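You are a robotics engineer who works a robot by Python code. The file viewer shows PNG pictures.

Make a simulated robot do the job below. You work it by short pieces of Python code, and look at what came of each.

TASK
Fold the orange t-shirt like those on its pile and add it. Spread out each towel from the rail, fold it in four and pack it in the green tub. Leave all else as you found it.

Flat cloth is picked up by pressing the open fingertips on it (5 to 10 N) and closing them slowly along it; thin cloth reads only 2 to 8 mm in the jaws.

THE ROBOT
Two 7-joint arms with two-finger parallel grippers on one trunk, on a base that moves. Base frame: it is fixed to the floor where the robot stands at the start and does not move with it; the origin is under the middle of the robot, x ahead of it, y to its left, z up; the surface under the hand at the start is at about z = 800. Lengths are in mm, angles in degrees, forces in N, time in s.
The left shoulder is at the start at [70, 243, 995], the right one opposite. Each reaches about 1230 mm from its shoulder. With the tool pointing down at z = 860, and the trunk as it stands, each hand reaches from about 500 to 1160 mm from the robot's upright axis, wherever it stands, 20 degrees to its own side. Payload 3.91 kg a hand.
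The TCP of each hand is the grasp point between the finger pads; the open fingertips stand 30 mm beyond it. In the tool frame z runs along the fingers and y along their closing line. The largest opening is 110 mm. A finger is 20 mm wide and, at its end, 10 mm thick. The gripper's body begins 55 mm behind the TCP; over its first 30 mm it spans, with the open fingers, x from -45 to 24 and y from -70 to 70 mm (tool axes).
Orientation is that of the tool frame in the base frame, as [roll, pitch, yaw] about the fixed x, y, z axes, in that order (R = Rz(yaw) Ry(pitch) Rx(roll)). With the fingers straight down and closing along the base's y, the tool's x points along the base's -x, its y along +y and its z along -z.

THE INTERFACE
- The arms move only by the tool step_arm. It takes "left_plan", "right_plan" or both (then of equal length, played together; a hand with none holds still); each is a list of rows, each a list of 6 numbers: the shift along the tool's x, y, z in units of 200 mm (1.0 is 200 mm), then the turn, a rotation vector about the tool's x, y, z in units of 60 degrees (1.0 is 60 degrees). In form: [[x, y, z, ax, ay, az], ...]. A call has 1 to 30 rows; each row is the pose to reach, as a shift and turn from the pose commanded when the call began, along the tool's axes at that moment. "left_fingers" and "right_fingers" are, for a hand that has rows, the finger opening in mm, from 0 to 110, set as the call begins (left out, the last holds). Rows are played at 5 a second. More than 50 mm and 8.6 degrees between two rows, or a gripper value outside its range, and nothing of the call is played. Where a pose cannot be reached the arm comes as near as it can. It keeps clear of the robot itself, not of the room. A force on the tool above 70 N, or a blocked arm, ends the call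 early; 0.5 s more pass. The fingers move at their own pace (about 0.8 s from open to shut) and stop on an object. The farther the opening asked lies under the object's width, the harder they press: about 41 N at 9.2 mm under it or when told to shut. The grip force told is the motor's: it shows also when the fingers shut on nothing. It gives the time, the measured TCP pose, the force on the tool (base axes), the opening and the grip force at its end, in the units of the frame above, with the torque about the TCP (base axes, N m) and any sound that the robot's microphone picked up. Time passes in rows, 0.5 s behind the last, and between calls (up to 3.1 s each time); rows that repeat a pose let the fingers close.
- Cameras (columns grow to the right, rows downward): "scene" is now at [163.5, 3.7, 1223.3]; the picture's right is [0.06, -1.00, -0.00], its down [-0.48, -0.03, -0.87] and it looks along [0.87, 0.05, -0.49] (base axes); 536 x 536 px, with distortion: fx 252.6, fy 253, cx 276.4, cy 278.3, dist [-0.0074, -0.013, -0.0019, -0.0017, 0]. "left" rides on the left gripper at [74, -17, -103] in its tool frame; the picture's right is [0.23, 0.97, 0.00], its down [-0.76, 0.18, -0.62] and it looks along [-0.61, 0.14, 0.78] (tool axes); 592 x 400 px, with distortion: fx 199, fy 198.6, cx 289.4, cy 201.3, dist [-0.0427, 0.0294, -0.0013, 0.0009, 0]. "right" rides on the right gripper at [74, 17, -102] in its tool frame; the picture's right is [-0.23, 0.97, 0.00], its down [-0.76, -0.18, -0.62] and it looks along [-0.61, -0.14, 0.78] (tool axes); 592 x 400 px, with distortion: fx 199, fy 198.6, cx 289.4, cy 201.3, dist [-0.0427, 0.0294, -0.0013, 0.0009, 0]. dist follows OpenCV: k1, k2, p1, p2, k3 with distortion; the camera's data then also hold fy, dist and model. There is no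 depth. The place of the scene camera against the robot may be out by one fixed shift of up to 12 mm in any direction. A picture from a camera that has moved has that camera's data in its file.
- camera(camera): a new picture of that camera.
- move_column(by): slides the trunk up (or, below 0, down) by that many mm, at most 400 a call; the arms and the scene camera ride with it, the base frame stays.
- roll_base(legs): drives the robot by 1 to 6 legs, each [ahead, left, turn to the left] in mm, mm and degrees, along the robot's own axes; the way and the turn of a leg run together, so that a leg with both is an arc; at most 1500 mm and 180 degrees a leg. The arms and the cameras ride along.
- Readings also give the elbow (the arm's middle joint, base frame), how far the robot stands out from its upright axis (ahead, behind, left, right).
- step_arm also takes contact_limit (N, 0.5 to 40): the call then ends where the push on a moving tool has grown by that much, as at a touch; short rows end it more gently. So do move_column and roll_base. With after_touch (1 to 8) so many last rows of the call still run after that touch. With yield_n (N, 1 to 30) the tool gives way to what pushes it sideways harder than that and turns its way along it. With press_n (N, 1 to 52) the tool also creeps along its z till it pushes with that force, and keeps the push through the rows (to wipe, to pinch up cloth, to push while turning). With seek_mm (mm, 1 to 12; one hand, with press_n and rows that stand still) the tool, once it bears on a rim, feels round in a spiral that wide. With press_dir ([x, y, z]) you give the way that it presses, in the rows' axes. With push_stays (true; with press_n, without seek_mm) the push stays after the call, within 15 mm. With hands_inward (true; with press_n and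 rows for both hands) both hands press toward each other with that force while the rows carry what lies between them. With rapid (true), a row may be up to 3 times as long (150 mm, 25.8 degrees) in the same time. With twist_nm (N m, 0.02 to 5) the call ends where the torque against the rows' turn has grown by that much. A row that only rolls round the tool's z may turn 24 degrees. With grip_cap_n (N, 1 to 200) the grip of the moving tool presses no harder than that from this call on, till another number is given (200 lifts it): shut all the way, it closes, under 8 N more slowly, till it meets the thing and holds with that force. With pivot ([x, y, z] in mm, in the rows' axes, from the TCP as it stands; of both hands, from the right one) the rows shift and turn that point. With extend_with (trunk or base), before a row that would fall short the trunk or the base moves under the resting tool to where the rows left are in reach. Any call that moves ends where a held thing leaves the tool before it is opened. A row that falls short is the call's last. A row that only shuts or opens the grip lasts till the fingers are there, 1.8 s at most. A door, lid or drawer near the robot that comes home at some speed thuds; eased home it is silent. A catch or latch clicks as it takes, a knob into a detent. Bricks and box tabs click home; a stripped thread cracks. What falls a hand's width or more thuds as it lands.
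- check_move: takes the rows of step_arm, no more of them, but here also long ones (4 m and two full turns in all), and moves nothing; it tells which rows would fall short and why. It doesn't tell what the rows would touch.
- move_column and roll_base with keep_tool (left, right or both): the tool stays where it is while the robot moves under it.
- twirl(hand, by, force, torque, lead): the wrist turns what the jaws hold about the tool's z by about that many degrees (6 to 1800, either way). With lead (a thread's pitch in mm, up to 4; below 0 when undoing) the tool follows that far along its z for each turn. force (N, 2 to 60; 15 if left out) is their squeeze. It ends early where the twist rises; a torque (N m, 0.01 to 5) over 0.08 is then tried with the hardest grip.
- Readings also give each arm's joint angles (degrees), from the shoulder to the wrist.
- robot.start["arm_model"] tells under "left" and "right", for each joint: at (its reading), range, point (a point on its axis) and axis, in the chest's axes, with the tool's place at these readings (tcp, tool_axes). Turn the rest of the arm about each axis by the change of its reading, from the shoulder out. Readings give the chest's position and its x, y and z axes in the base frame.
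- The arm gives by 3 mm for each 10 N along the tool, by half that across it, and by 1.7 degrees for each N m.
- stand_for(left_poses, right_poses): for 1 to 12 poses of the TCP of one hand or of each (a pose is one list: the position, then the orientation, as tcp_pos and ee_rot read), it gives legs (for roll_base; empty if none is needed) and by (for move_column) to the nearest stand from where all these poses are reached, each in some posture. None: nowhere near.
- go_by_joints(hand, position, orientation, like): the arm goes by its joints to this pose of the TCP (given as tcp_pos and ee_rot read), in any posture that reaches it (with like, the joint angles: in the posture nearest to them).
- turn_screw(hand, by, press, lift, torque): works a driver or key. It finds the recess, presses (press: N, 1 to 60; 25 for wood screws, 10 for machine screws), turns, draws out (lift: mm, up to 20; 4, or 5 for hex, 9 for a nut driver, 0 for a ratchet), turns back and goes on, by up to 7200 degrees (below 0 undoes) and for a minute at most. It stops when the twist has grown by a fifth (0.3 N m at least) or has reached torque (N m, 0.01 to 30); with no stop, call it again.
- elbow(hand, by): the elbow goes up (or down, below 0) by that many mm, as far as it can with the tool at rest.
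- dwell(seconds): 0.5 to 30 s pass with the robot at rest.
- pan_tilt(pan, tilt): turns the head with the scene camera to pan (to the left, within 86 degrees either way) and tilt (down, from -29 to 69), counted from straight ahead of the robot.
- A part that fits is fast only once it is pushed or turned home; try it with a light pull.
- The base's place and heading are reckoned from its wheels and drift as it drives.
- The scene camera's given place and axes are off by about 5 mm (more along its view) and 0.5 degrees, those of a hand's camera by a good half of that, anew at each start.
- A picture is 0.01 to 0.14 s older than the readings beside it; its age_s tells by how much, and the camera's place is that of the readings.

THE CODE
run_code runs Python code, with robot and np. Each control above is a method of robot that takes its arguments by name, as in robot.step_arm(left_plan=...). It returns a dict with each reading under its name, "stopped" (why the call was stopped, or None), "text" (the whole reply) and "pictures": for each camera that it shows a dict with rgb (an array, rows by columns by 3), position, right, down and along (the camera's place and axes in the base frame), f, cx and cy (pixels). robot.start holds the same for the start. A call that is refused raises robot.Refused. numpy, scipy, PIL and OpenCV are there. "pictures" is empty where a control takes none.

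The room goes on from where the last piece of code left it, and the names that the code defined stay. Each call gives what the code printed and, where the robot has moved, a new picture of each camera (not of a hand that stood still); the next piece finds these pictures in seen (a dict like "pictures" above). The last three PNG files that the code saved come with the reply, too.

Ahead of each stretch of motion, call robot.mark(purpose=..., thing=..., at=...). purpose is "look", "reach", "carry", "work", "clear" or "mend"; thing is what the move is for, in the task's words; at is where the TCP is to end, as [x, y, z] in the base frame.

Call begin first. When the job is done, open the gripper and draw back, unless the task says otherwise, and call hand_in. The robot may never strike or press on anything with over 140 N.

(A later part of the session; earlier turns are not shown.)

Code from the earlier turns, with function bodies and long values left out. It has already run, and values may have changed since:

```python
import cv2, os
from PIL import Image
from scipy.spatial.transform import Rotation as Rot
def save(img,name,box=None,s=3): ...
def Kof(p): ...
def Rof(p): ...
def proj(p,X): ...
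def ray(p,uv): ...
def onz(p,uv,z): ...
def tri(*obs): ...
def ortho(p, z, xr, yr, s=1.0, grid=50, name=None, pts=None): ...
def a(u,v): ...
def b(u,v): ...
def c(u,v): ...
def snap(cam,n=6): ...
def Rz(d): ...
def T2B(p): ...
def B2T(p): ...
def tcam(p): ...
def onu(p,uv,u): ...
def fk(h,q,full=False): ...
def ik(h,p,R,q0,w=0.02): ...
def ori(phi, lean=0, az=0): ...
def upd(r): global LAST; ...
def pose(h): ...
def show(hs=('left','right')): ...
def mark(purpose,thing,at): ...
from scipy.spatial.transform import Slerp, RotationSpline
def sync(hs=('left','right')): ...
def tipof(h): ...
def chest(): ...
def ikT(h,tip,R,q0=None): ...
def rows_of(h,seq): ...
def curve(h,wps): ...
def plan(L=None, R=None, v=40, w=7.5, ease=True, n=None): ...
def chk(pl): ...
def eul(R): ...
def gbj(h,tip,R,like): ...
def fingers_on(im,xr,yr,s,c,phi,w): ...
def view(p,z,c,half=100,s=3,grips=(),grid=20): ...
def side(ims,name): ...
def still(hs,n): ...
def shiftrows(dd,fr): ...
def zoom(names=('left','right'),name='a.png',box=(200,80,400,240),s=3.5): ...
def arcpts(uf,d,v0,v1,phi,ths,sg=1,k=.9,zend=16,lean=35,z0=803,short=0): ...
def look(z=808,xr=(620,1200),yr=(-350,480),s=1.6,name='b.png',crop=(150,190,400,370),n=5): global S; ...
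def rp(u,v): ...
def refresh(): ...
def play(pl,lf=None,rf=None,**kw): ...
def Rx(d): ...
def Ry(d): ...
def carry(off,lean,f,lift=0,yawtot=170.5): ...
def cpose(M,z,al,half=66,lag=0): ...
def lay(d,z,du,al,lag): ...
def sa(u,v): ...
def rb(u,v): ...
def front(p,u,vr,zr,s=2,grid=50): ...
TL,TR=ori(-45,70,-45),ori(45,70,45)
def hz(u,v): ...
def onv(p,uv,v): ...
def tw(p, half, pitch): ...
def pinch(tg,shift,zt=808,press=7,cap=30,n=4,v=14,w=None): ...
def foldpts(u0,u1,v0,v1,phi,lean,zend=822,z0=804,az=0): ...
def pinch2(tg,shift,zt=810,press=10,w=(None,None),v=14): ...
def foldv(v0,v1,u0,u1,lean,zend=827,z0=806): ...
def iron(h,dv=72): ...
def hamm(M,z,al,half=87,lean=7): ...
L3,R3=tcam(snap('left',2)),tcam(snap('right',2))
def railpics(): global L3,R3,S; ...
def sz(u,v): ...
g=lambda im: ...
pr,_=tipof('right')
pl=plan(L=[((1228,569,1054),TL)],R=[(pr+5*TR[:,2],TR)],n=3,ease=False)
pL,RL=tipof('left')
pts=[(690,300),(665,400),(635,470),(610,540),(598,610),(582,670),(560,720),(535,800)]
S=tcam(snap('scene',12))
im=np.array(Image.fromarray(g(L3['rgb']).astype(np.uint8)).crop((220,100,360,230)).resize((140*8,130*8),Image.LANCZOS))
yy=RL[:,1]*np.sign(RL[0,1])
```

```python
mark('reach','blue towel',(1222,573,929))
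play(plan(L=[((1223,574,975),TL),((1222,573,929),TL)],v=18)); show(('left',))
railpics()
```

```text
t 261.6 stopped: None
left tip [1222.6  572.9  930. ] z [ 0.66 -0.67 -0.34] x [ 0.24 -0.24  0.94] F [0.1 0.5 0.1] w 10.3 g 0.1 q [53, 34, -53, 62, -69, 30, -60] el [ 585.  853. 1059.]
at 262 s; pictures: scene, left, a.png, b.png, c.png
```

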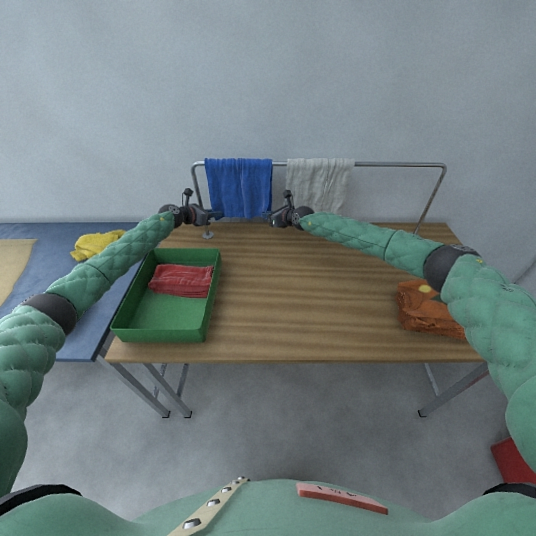

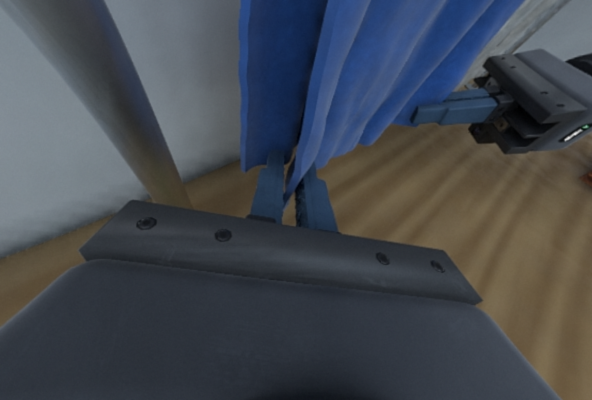

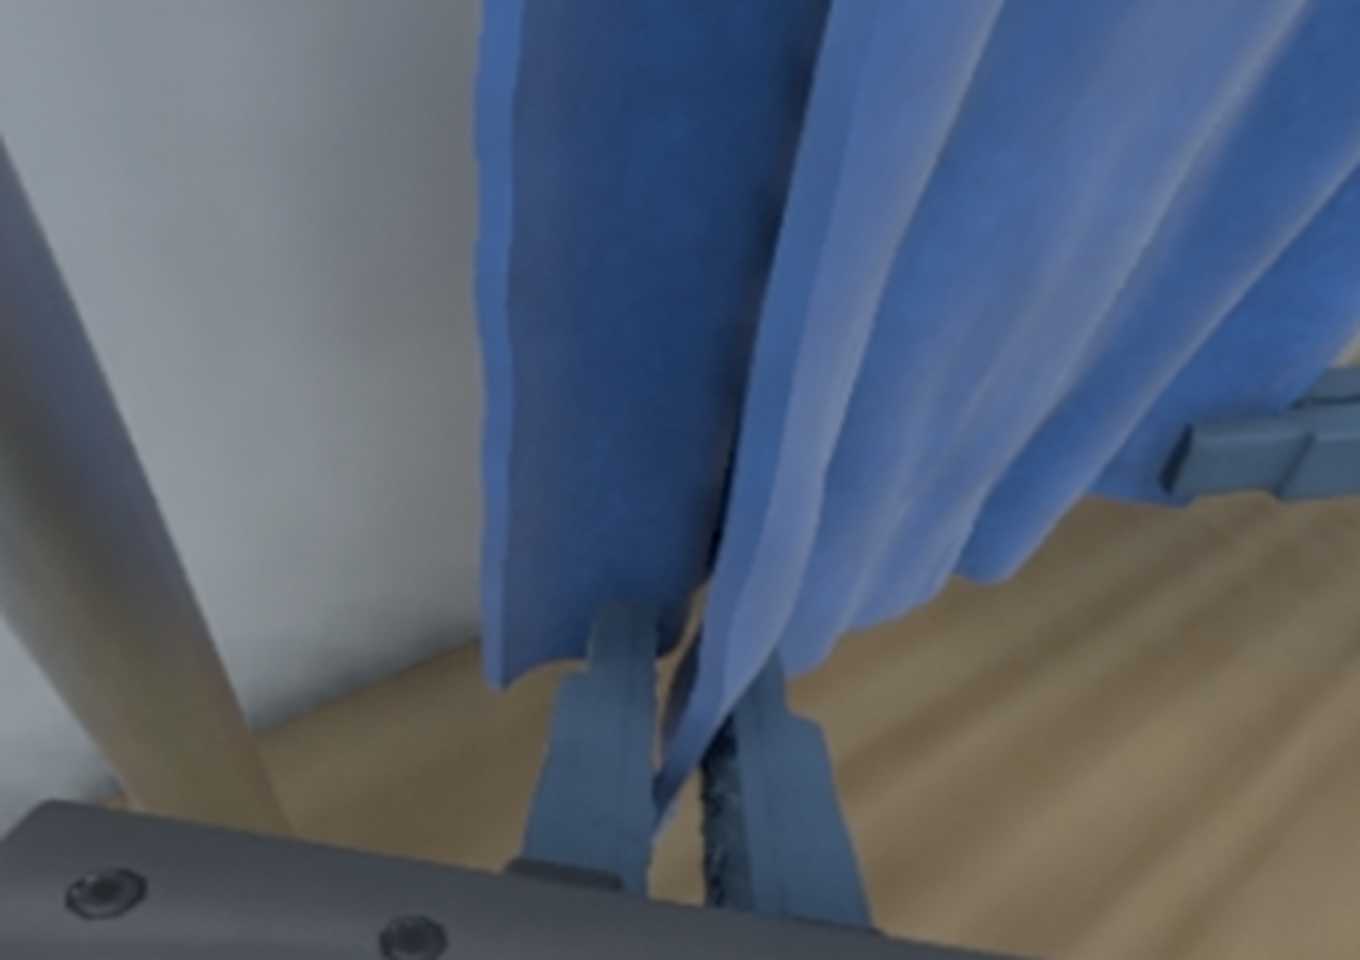

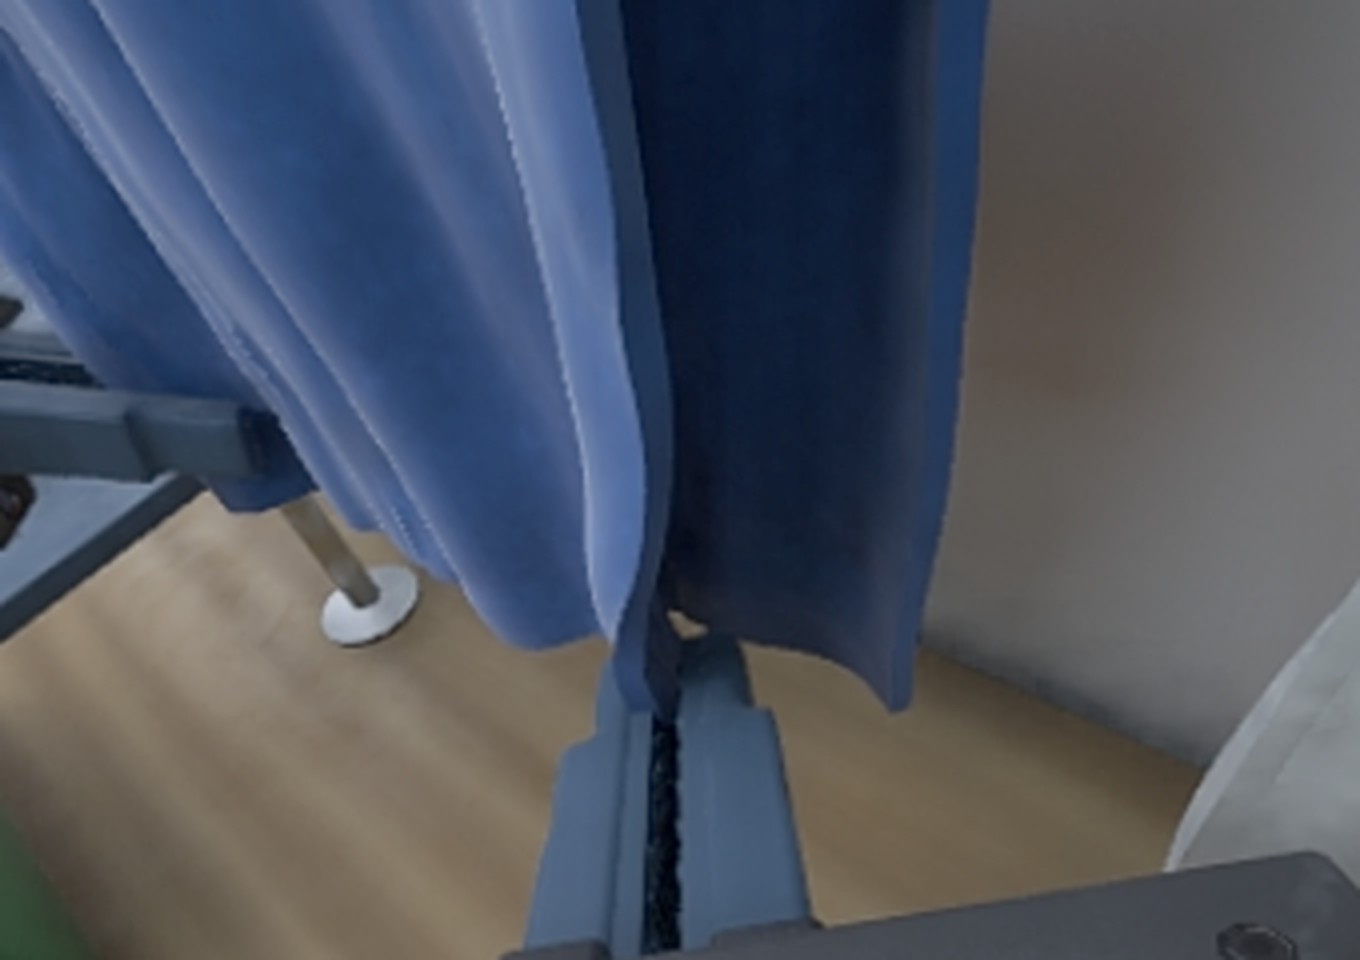

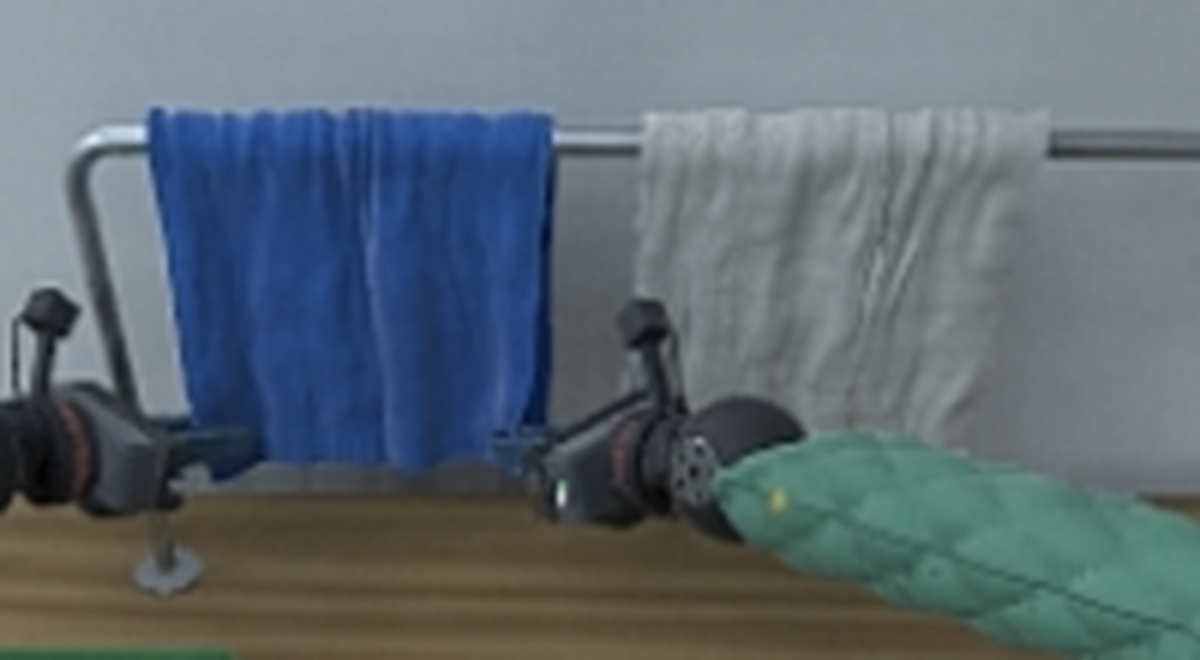

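```python
play(shiftrows({'left':np.array([0,0,-2.])},[1,1]),lf=0,grip_cap_n=30); show()
if 1.5<robot.camera(camera='left').get('left_opening',3) <5: pass
vc=480
P=[tw((1150,vc,942),93,8),tw((1060,vc,1010),95,25),tw((995,vc,1130),98,55),tw((965,vc,1300),99,80),tw((950,vc-10,1485),100,85)]
pl=plan(L=[p[0] for p in P],R=[p[1] for p in P],v=[25,34,36,36,34])
chk(pl)
zoom()
```

```text
t 262.2 stopped: None
left tip [1222.6  572.5  928. ] z [ 0.66 -0.67 -0.34] x [ 0.24 -0.24  0.94] F [-0.2  0.4  0. ] w 3.1 g 36.0 q [53, 34, -53, 62, -68, 30, -60] el [ 584.  852. 1058.]
right tip [1211.1  386.3  927.7] z [ 0.66  0.68 -0.34] x [0.24 0.24 0.94] F [-0.5 -0.6  0. ] w 3.0 g 25.6 q [67, 21, -84, 63, -88, 8, -21] el [ 673.  -69. 1122.]
rows 23 every row is in reach
at 263 s; pictures: scene, left, a.png
```

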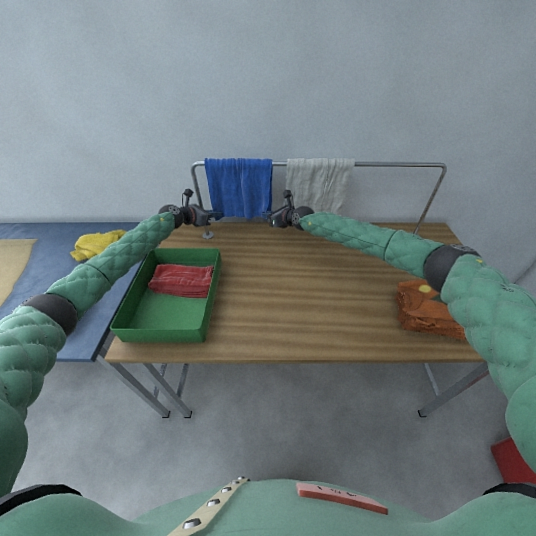

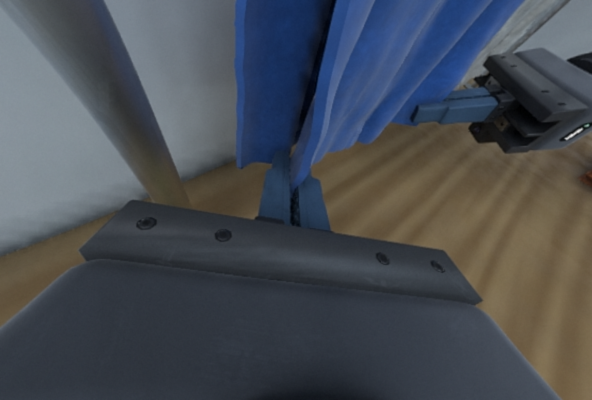

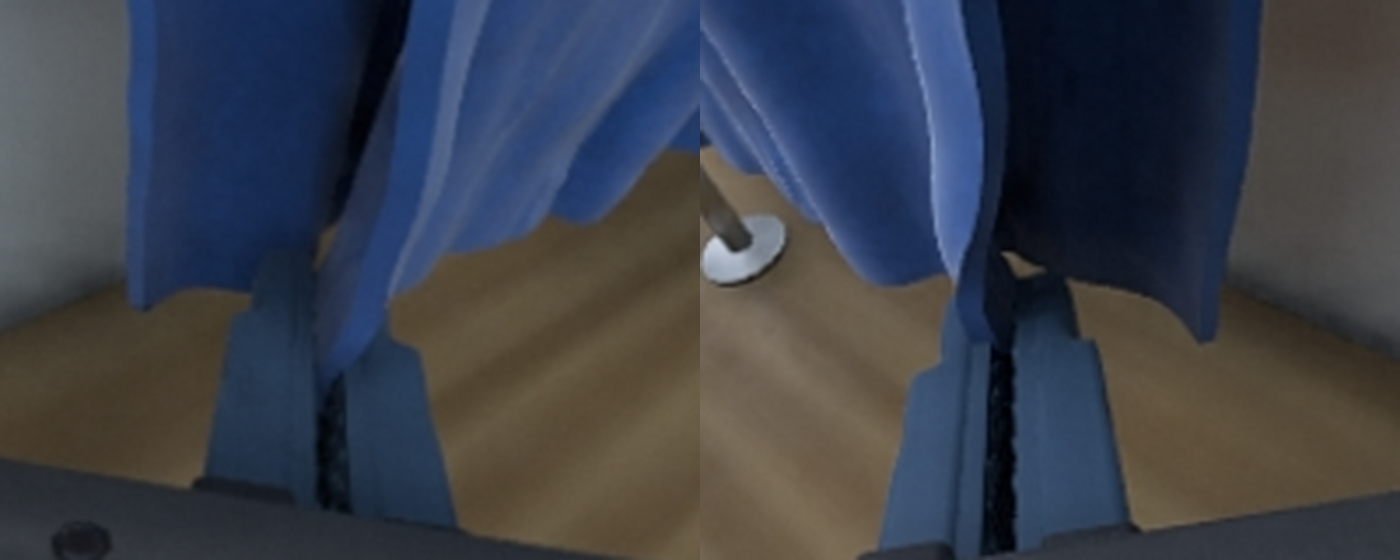

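```python
mark('carry','blue towel',(950,470,1485))
play(pl); show()
S=tcam(snap('scene',4)); save(S['rgb'],'a.png',(120,20,380,300),4)
```

```text
t 268.4 stopped: None
left tip [ 949.2  567.8 1486.1] z [-0.28 -0.66 -0.69] x [ 0.96 -0.24 -0.16] F [-0.1  0.2 -1.4] w 3.1 g 25.5 q [100, 44, -69, 75, -44, 103, 40] el [ 608.  921. 1408.]
right tip [ 949.7  367.5 1485.6] z [-0.28  0.67 -0.69] x [ 0.96  0.24 -0.15] F [-0.4 -0.5 -0.4] w 3.0 g 25.7 q [100, 25, -68, 75, -49, 90, 51] el [ 689. -107. 1419.]
at 271 s; pictures: scene, right, left, a.png
```

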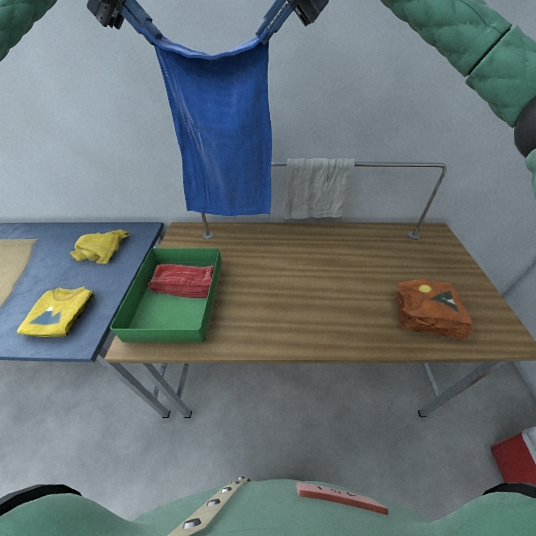

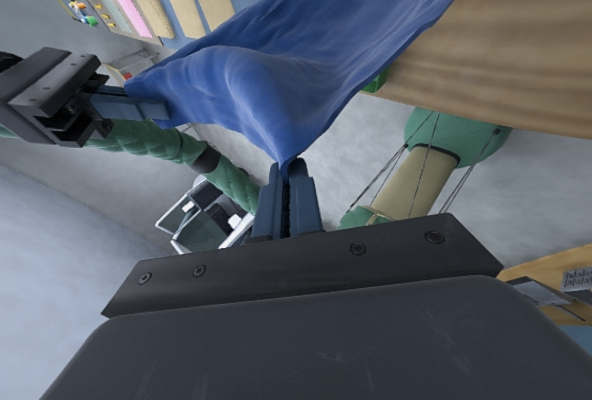

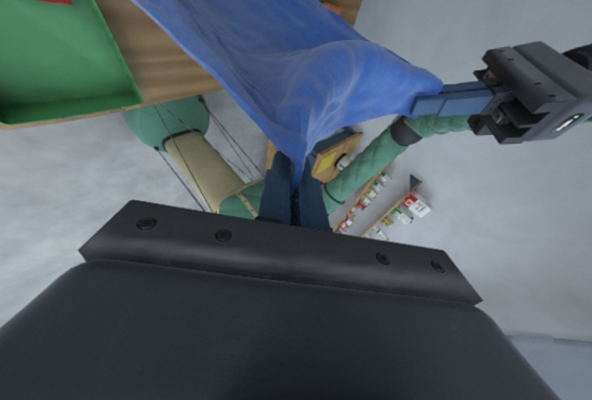

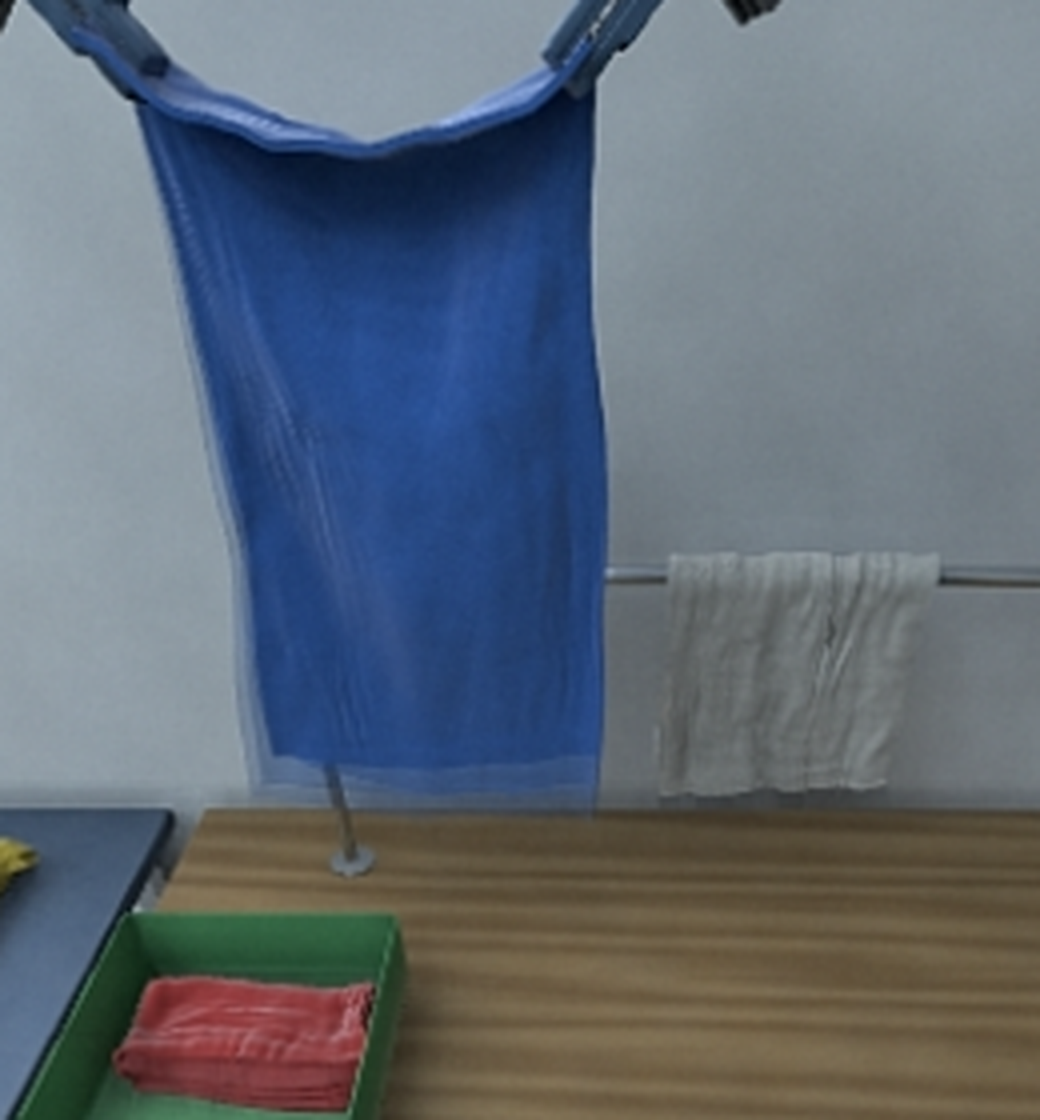

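```python
S=tcam(snap('scene',4))
im=front(S,945,(300,640),(980,1520),2,50); Image.fromarray(im).save('a.png')
VC=236
def laypts(VC,half,du=0,dz=0):
    return [tw((1020,VC+110,1420+dz),half-3,88),tw((1118,VC+12,1320+dz),half-2,90),tw((1135+du,VC,1262+dz),half-1,90),tw((1090+du,VC,1205+dz),half-1,90),tw((900+du,VC,1015),half,90),tw((770+du,VC,885),half,90),tw((715+du,VC,842),half,90),tw((695+du,VC,828),half,90),tw((677+du,VC,823),half,90)]
P=laypts(VC,105)
pl=plan(L=[p[0] for p in P],R=[p[1] for p in P],v=[28,24,16,24,34,32,22,12,9]); chk(pl)
```

```text
rows 43 every row is in reach
at 274 s; pictures: scene, a.png
```

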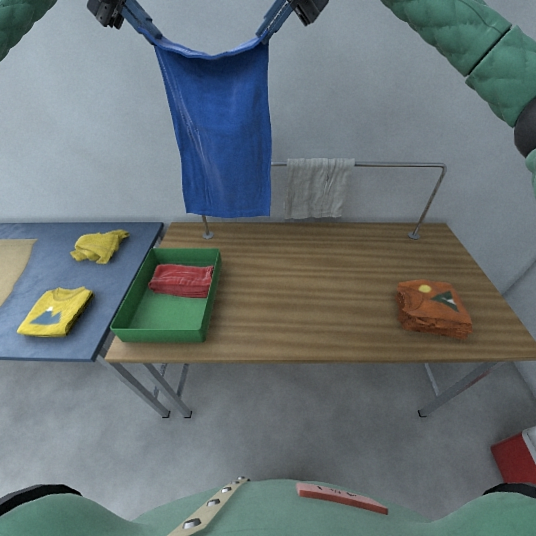

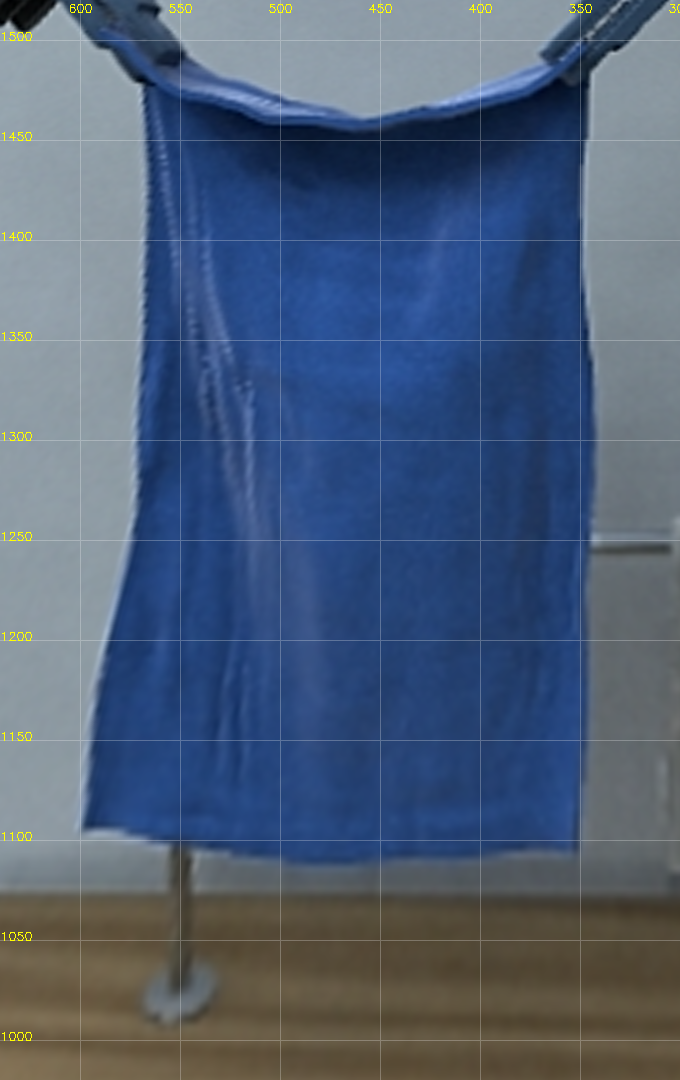

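```python
mark('carry','blue towel',(1135,VC,1262))
A=P[:3]; B=P[3:]
play(plan(L=[p[0] for p in A],R=[p[1] for p in A],v=[30,26,15])); show()
mark('work','blue towel',(677,VC,823))
pl=plan(L=[p[0] for p in B],R=[p[1] for p in B],v=[24,34,32,22,12,9]); print(len(pl['left']))
play(pl); show()
look(crop=(205,210,380,375),xr=(600,1220),yr=(0,560),s=1.8)
```

```text
off right [-1.7 -5.2  0.5]
t 277.7 stopped: None
left tip [1134.   336.  1263.9] z [-0.34 -0.66 -0.67] x [ 0.94 -0.24 -0.24] F [ 0.3  0.4 -1.1] w 3.1 g 25.2 q [91, 14, -75, 40, -53, 98, 26] el [ 732.  667. 1340.]
right tip [1133.2  126.9 1262.6] z [-0.35  0.67 -0.66] x [ 0.94  0.25 -0.24] F [-0.5 -0.4 -0.5] w 3.0 g 25.8 q [90, 23, -72, 38, -55, 108, 18] el [ 704.  -95. 1334.]
26
t 284.2 stopped: None
left tip [677.8 340.6 822.3] z [-0.34 -0.66 -0.67] x [ 0.94 -0.24 -0.24] F [ 0.4  0.  -0.7] w 3.1 g 24.5 q [58, 45, -90, 111, -75, 50, 40] el [ 548.  929. 1103.]
right tip [677.5 130.6 822.5] z [-0.35  0.67 -0.66] x [ 0.94  0.25 -0.24] F [-0.4 -0.2 -0.5] w 3.0 g 25.2 q [50, 60, -80, 110, -66, 61, 21] el [ 423. -363. 1133.]
at 284 s; pictures: scene, right, left, a.png, b.png
```

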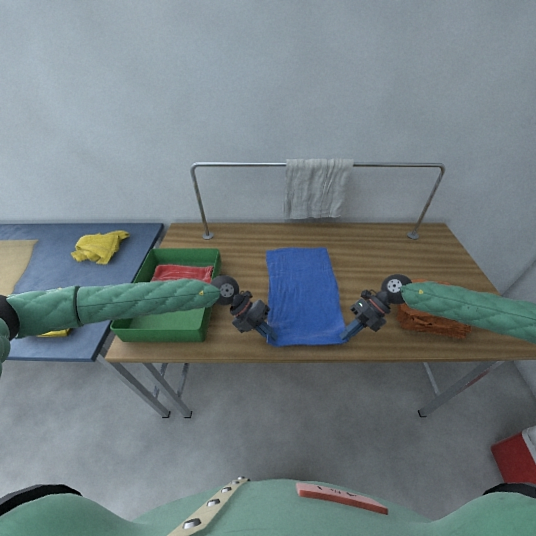

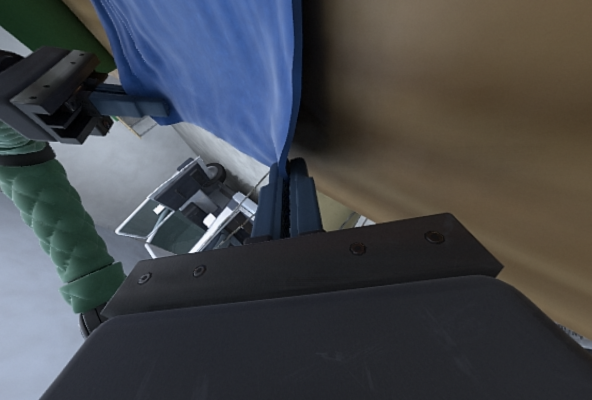

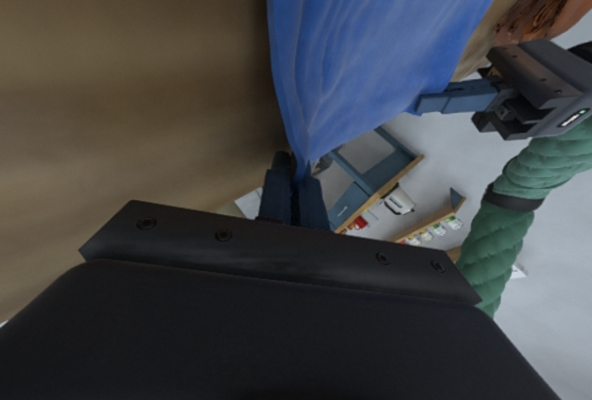

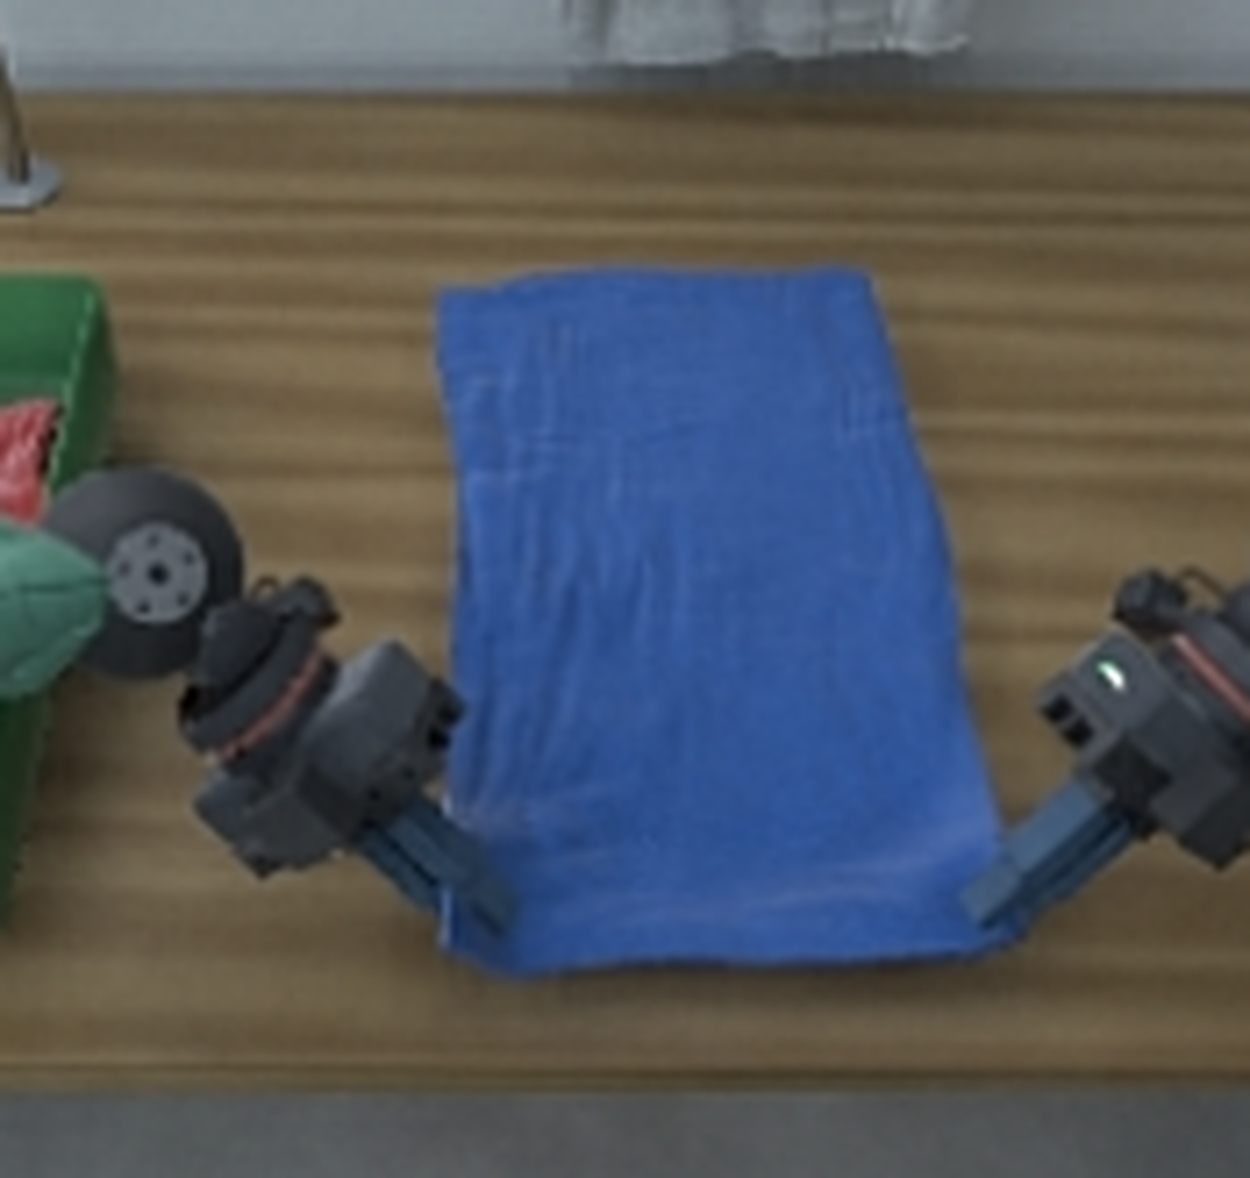

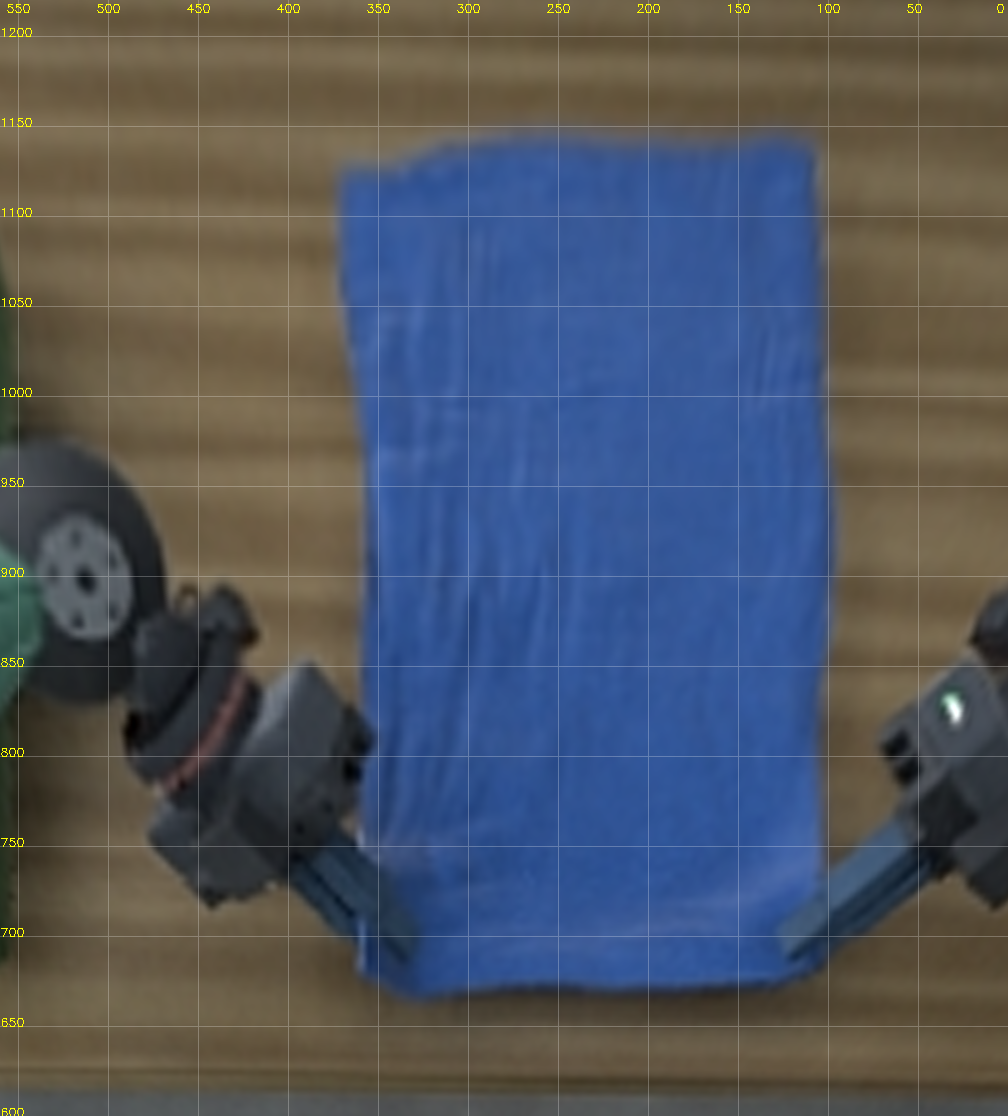

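```python
def release_to_far(uL,vL,uR,vR,z=850):
    pl_,RL=tipof('left'); pr_,RR=tipof('right')
    a=plan(L=[(pl_+[3,22,3],RL),(pl_+[12,48,22],RL),((800,vL+30,905),Rot.from_matrix(RL).as_matrix()@np.eye(3)),],R=[(pr_+[3,-22,3],RR),(pr_+[12,-48,22],RR),((800,vR-30,905),RR)],v=20)
    def mid(A,B,f): return Slerp([0,1],Rot.from_matrix([A,B]))(f).as_matrix()
    L=[(pl_+[3,22,3],RL),(pl_+[12,48,22],RL),((800,vL+28,895),mid(RL,ori(270),.3)),((1000,vL+6,895),mid(RL,ori(270),.82)),((uL,vL,z),ori(270))]
    R=[(pr_+[3,-22,3],RR),(pr_+[12,-48,22],RR),((800,vR-28,895),mid(RR,ori(90),.3)),((1000,vR-6,895),mid(RR,ori(90),.82)),((uR,vR,z),ori(90))]
    pl=plan(L=L,R=R,v=[13,20,36,40,32],w=8)
    for h in pl: pl[h]=[tipof(h)]*2+pl[h]
    return pl
pl=release_to_far(1100,356,1117,124); chk(pl)
mark('clear','blue towel',(690,388,845))
play({h:s[:6] for h,s in pl.items()},lf=26,rf=26)
mark('reach','blue towel',(1100,356,850))
play({h:s[6:] for h,s in pl.items()},lf=44,rf=44); show()
look(crop=None,xr=(600,1220),yr=(0,560),s=1.6)
L3,R3=tcam(snap('left',4)),tcam(snap('right',4))
side([view(L3,804,(1110,350),70,4.5,[((1100,356),270,44)]),view(R3,804,(1120,128),70,4.5,[((1117,124),90,44)])],'c.png')
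```

```text
rows 21 every row is in reach
t 289.8 stopped: None
left tip [1100.4  355.5  849.7] z [-0.    0.01 -1.  ] x [-0.   -1.   -0.01] F [-0.   0.4 -0.2] w 44.1 g 0.0 q [78, 14, -96, 58, -96, 76, -45] el [ 720.  672. 1205.]
right tip [1117.1  123.7  849.7] z [-0.01  0.01 -1.  ] x [0.   1.   0.01] F [-0.6 -0.6 -0.4] w 44.0 g 0.1 q [74, 26, -86, 59, -101, 79, -57] el [ 676. -115. 1180.]
at 290 s; pictures: scene, right, left, b.png, c.png
```

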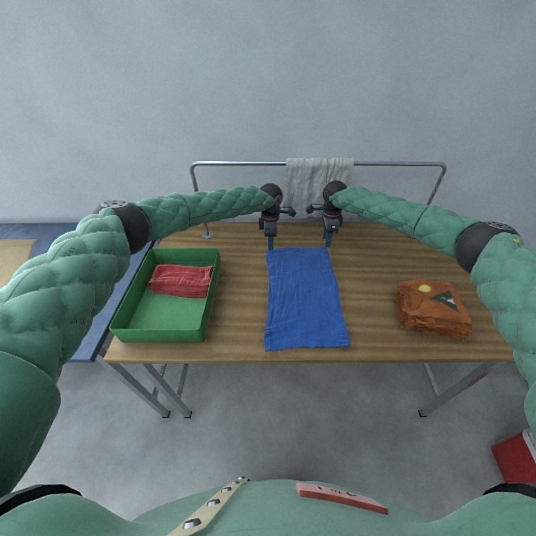

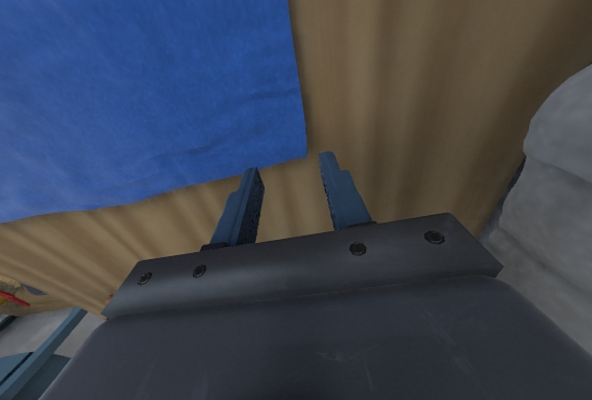

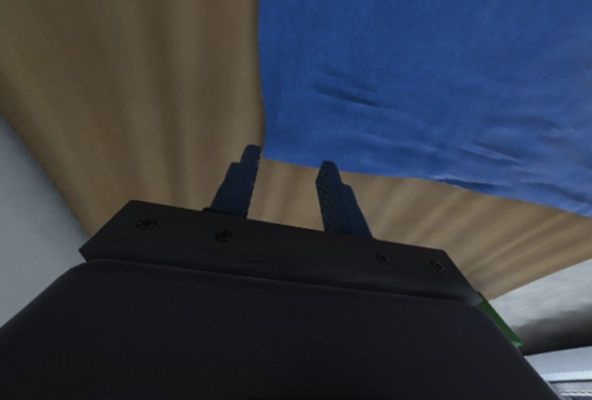

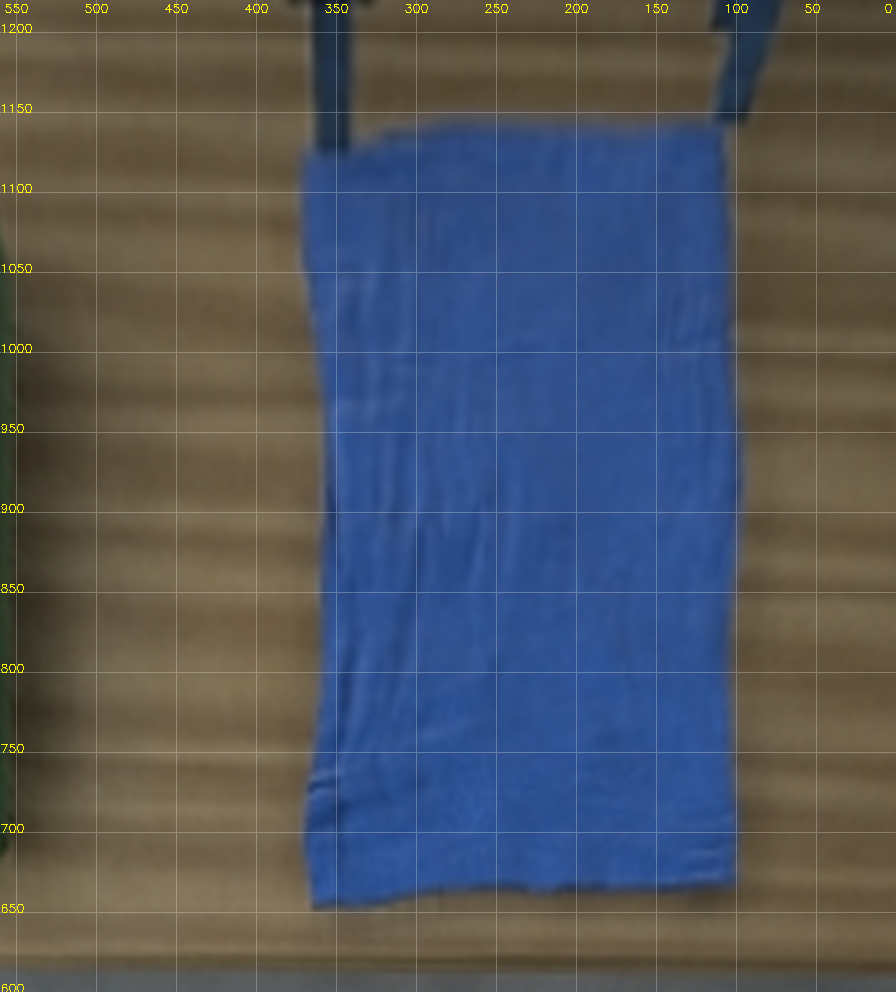

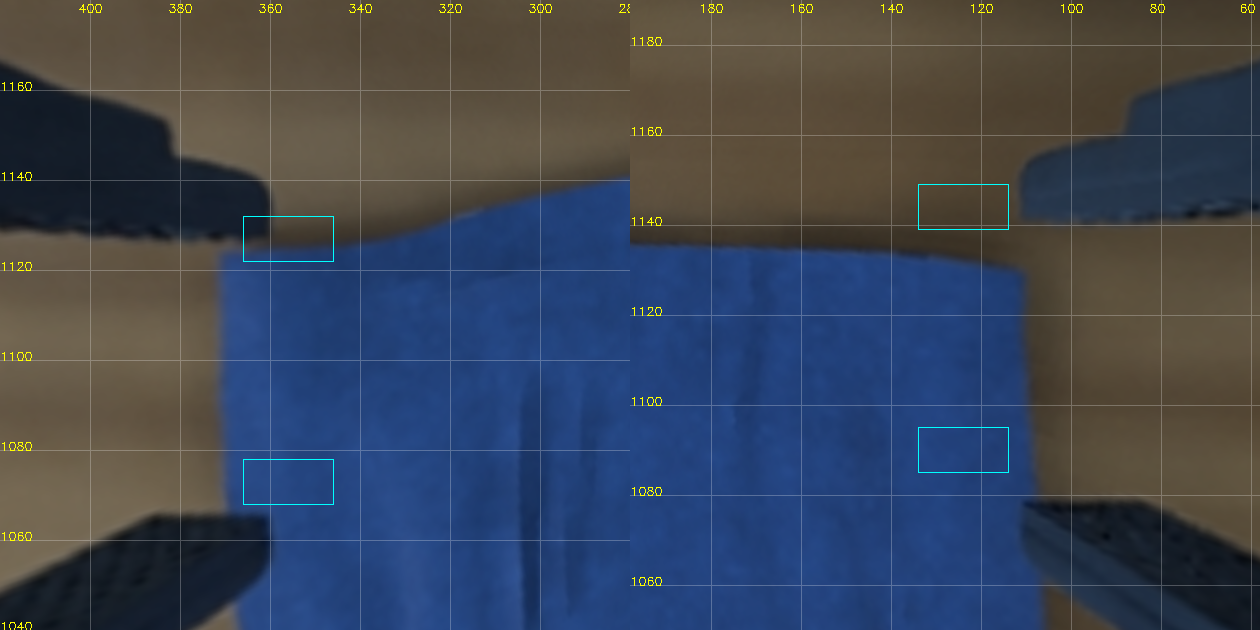

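```python
mark('reach','blue towel',(1098,356,804))
pinch2({'left':(1098,356,ori(270)),'right':(1105,125,ori(90))},{'left':(-14,0,0),'right':(-14,0,0)},zt=810,press=10,w=(44,44))
zoom(name='a.png')
look(crop=None,xr=(600,1220),yr=(0,560),s=1.6)
```

```text
t 293.0 stopped: None
left tip [1098.4  355.9  803.6] z [ 0.    0.01 -1.  ] x [ 0.   -1.   -0.01] F [ 0.7 -0.6  8.8] w 44.0 g 0.1 q [75, 13, -97, 54, -97, 73, -46] el [ 715.  658. 1180.]
right tip [1105.3  124.6  802.1] z [-0.    0.01 -1.  ] x [0.   1.   0.01] F [0.1 0.3 9.5] w 43.9 g 0.1 q [71, 25, -87, 58, -102, 76, -57] el [ 670. -110. 1156.]
t 294.9 stopped: None
left tip [1088.7  355.4  803.4] z [-0.  0. -1.] x [ 0. -1. -0.] F [ 2.9 -0.1  9.5] w 20.5 g 0.1 q [75, 14, -97, 57, -97, 73, -45] el [ 714.  667. 1180.]
right tip [1095.6  124.7  802.1] z [ 0.    0.01 -1.  ] x [0.01 1.   0.01] F [-1.1 -1.2  8.7] w 17.1 g 1.5 q [71, 27, -87, 61, -103, 76, -55] el [ 666. -121. 1156.]
t 296.6 stopped: None
left tip [1085.7  355.8  803.6] z [ 0.01  0.   -1.  ] x [-0. -1. -0.] F [ 1.  -0.5  7.6] w 4.4 g 26.0 q [75, 14, -97, 58, -97, 73, -44] el [ 714.  673. 1181.]
right tip [1092.9  124.6  802.3] z [ 0.01  0.01 -1.  ] x [0.   1.   0.01] F [ 1.9 -0.3  6.6] w 4.4 g 24.1 q [71, 27, -87, 62, -103, 76, -55] el [ 663. -126. 1156.]
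at 297 s; pictures: scene, right, left, a.png, b.png
```

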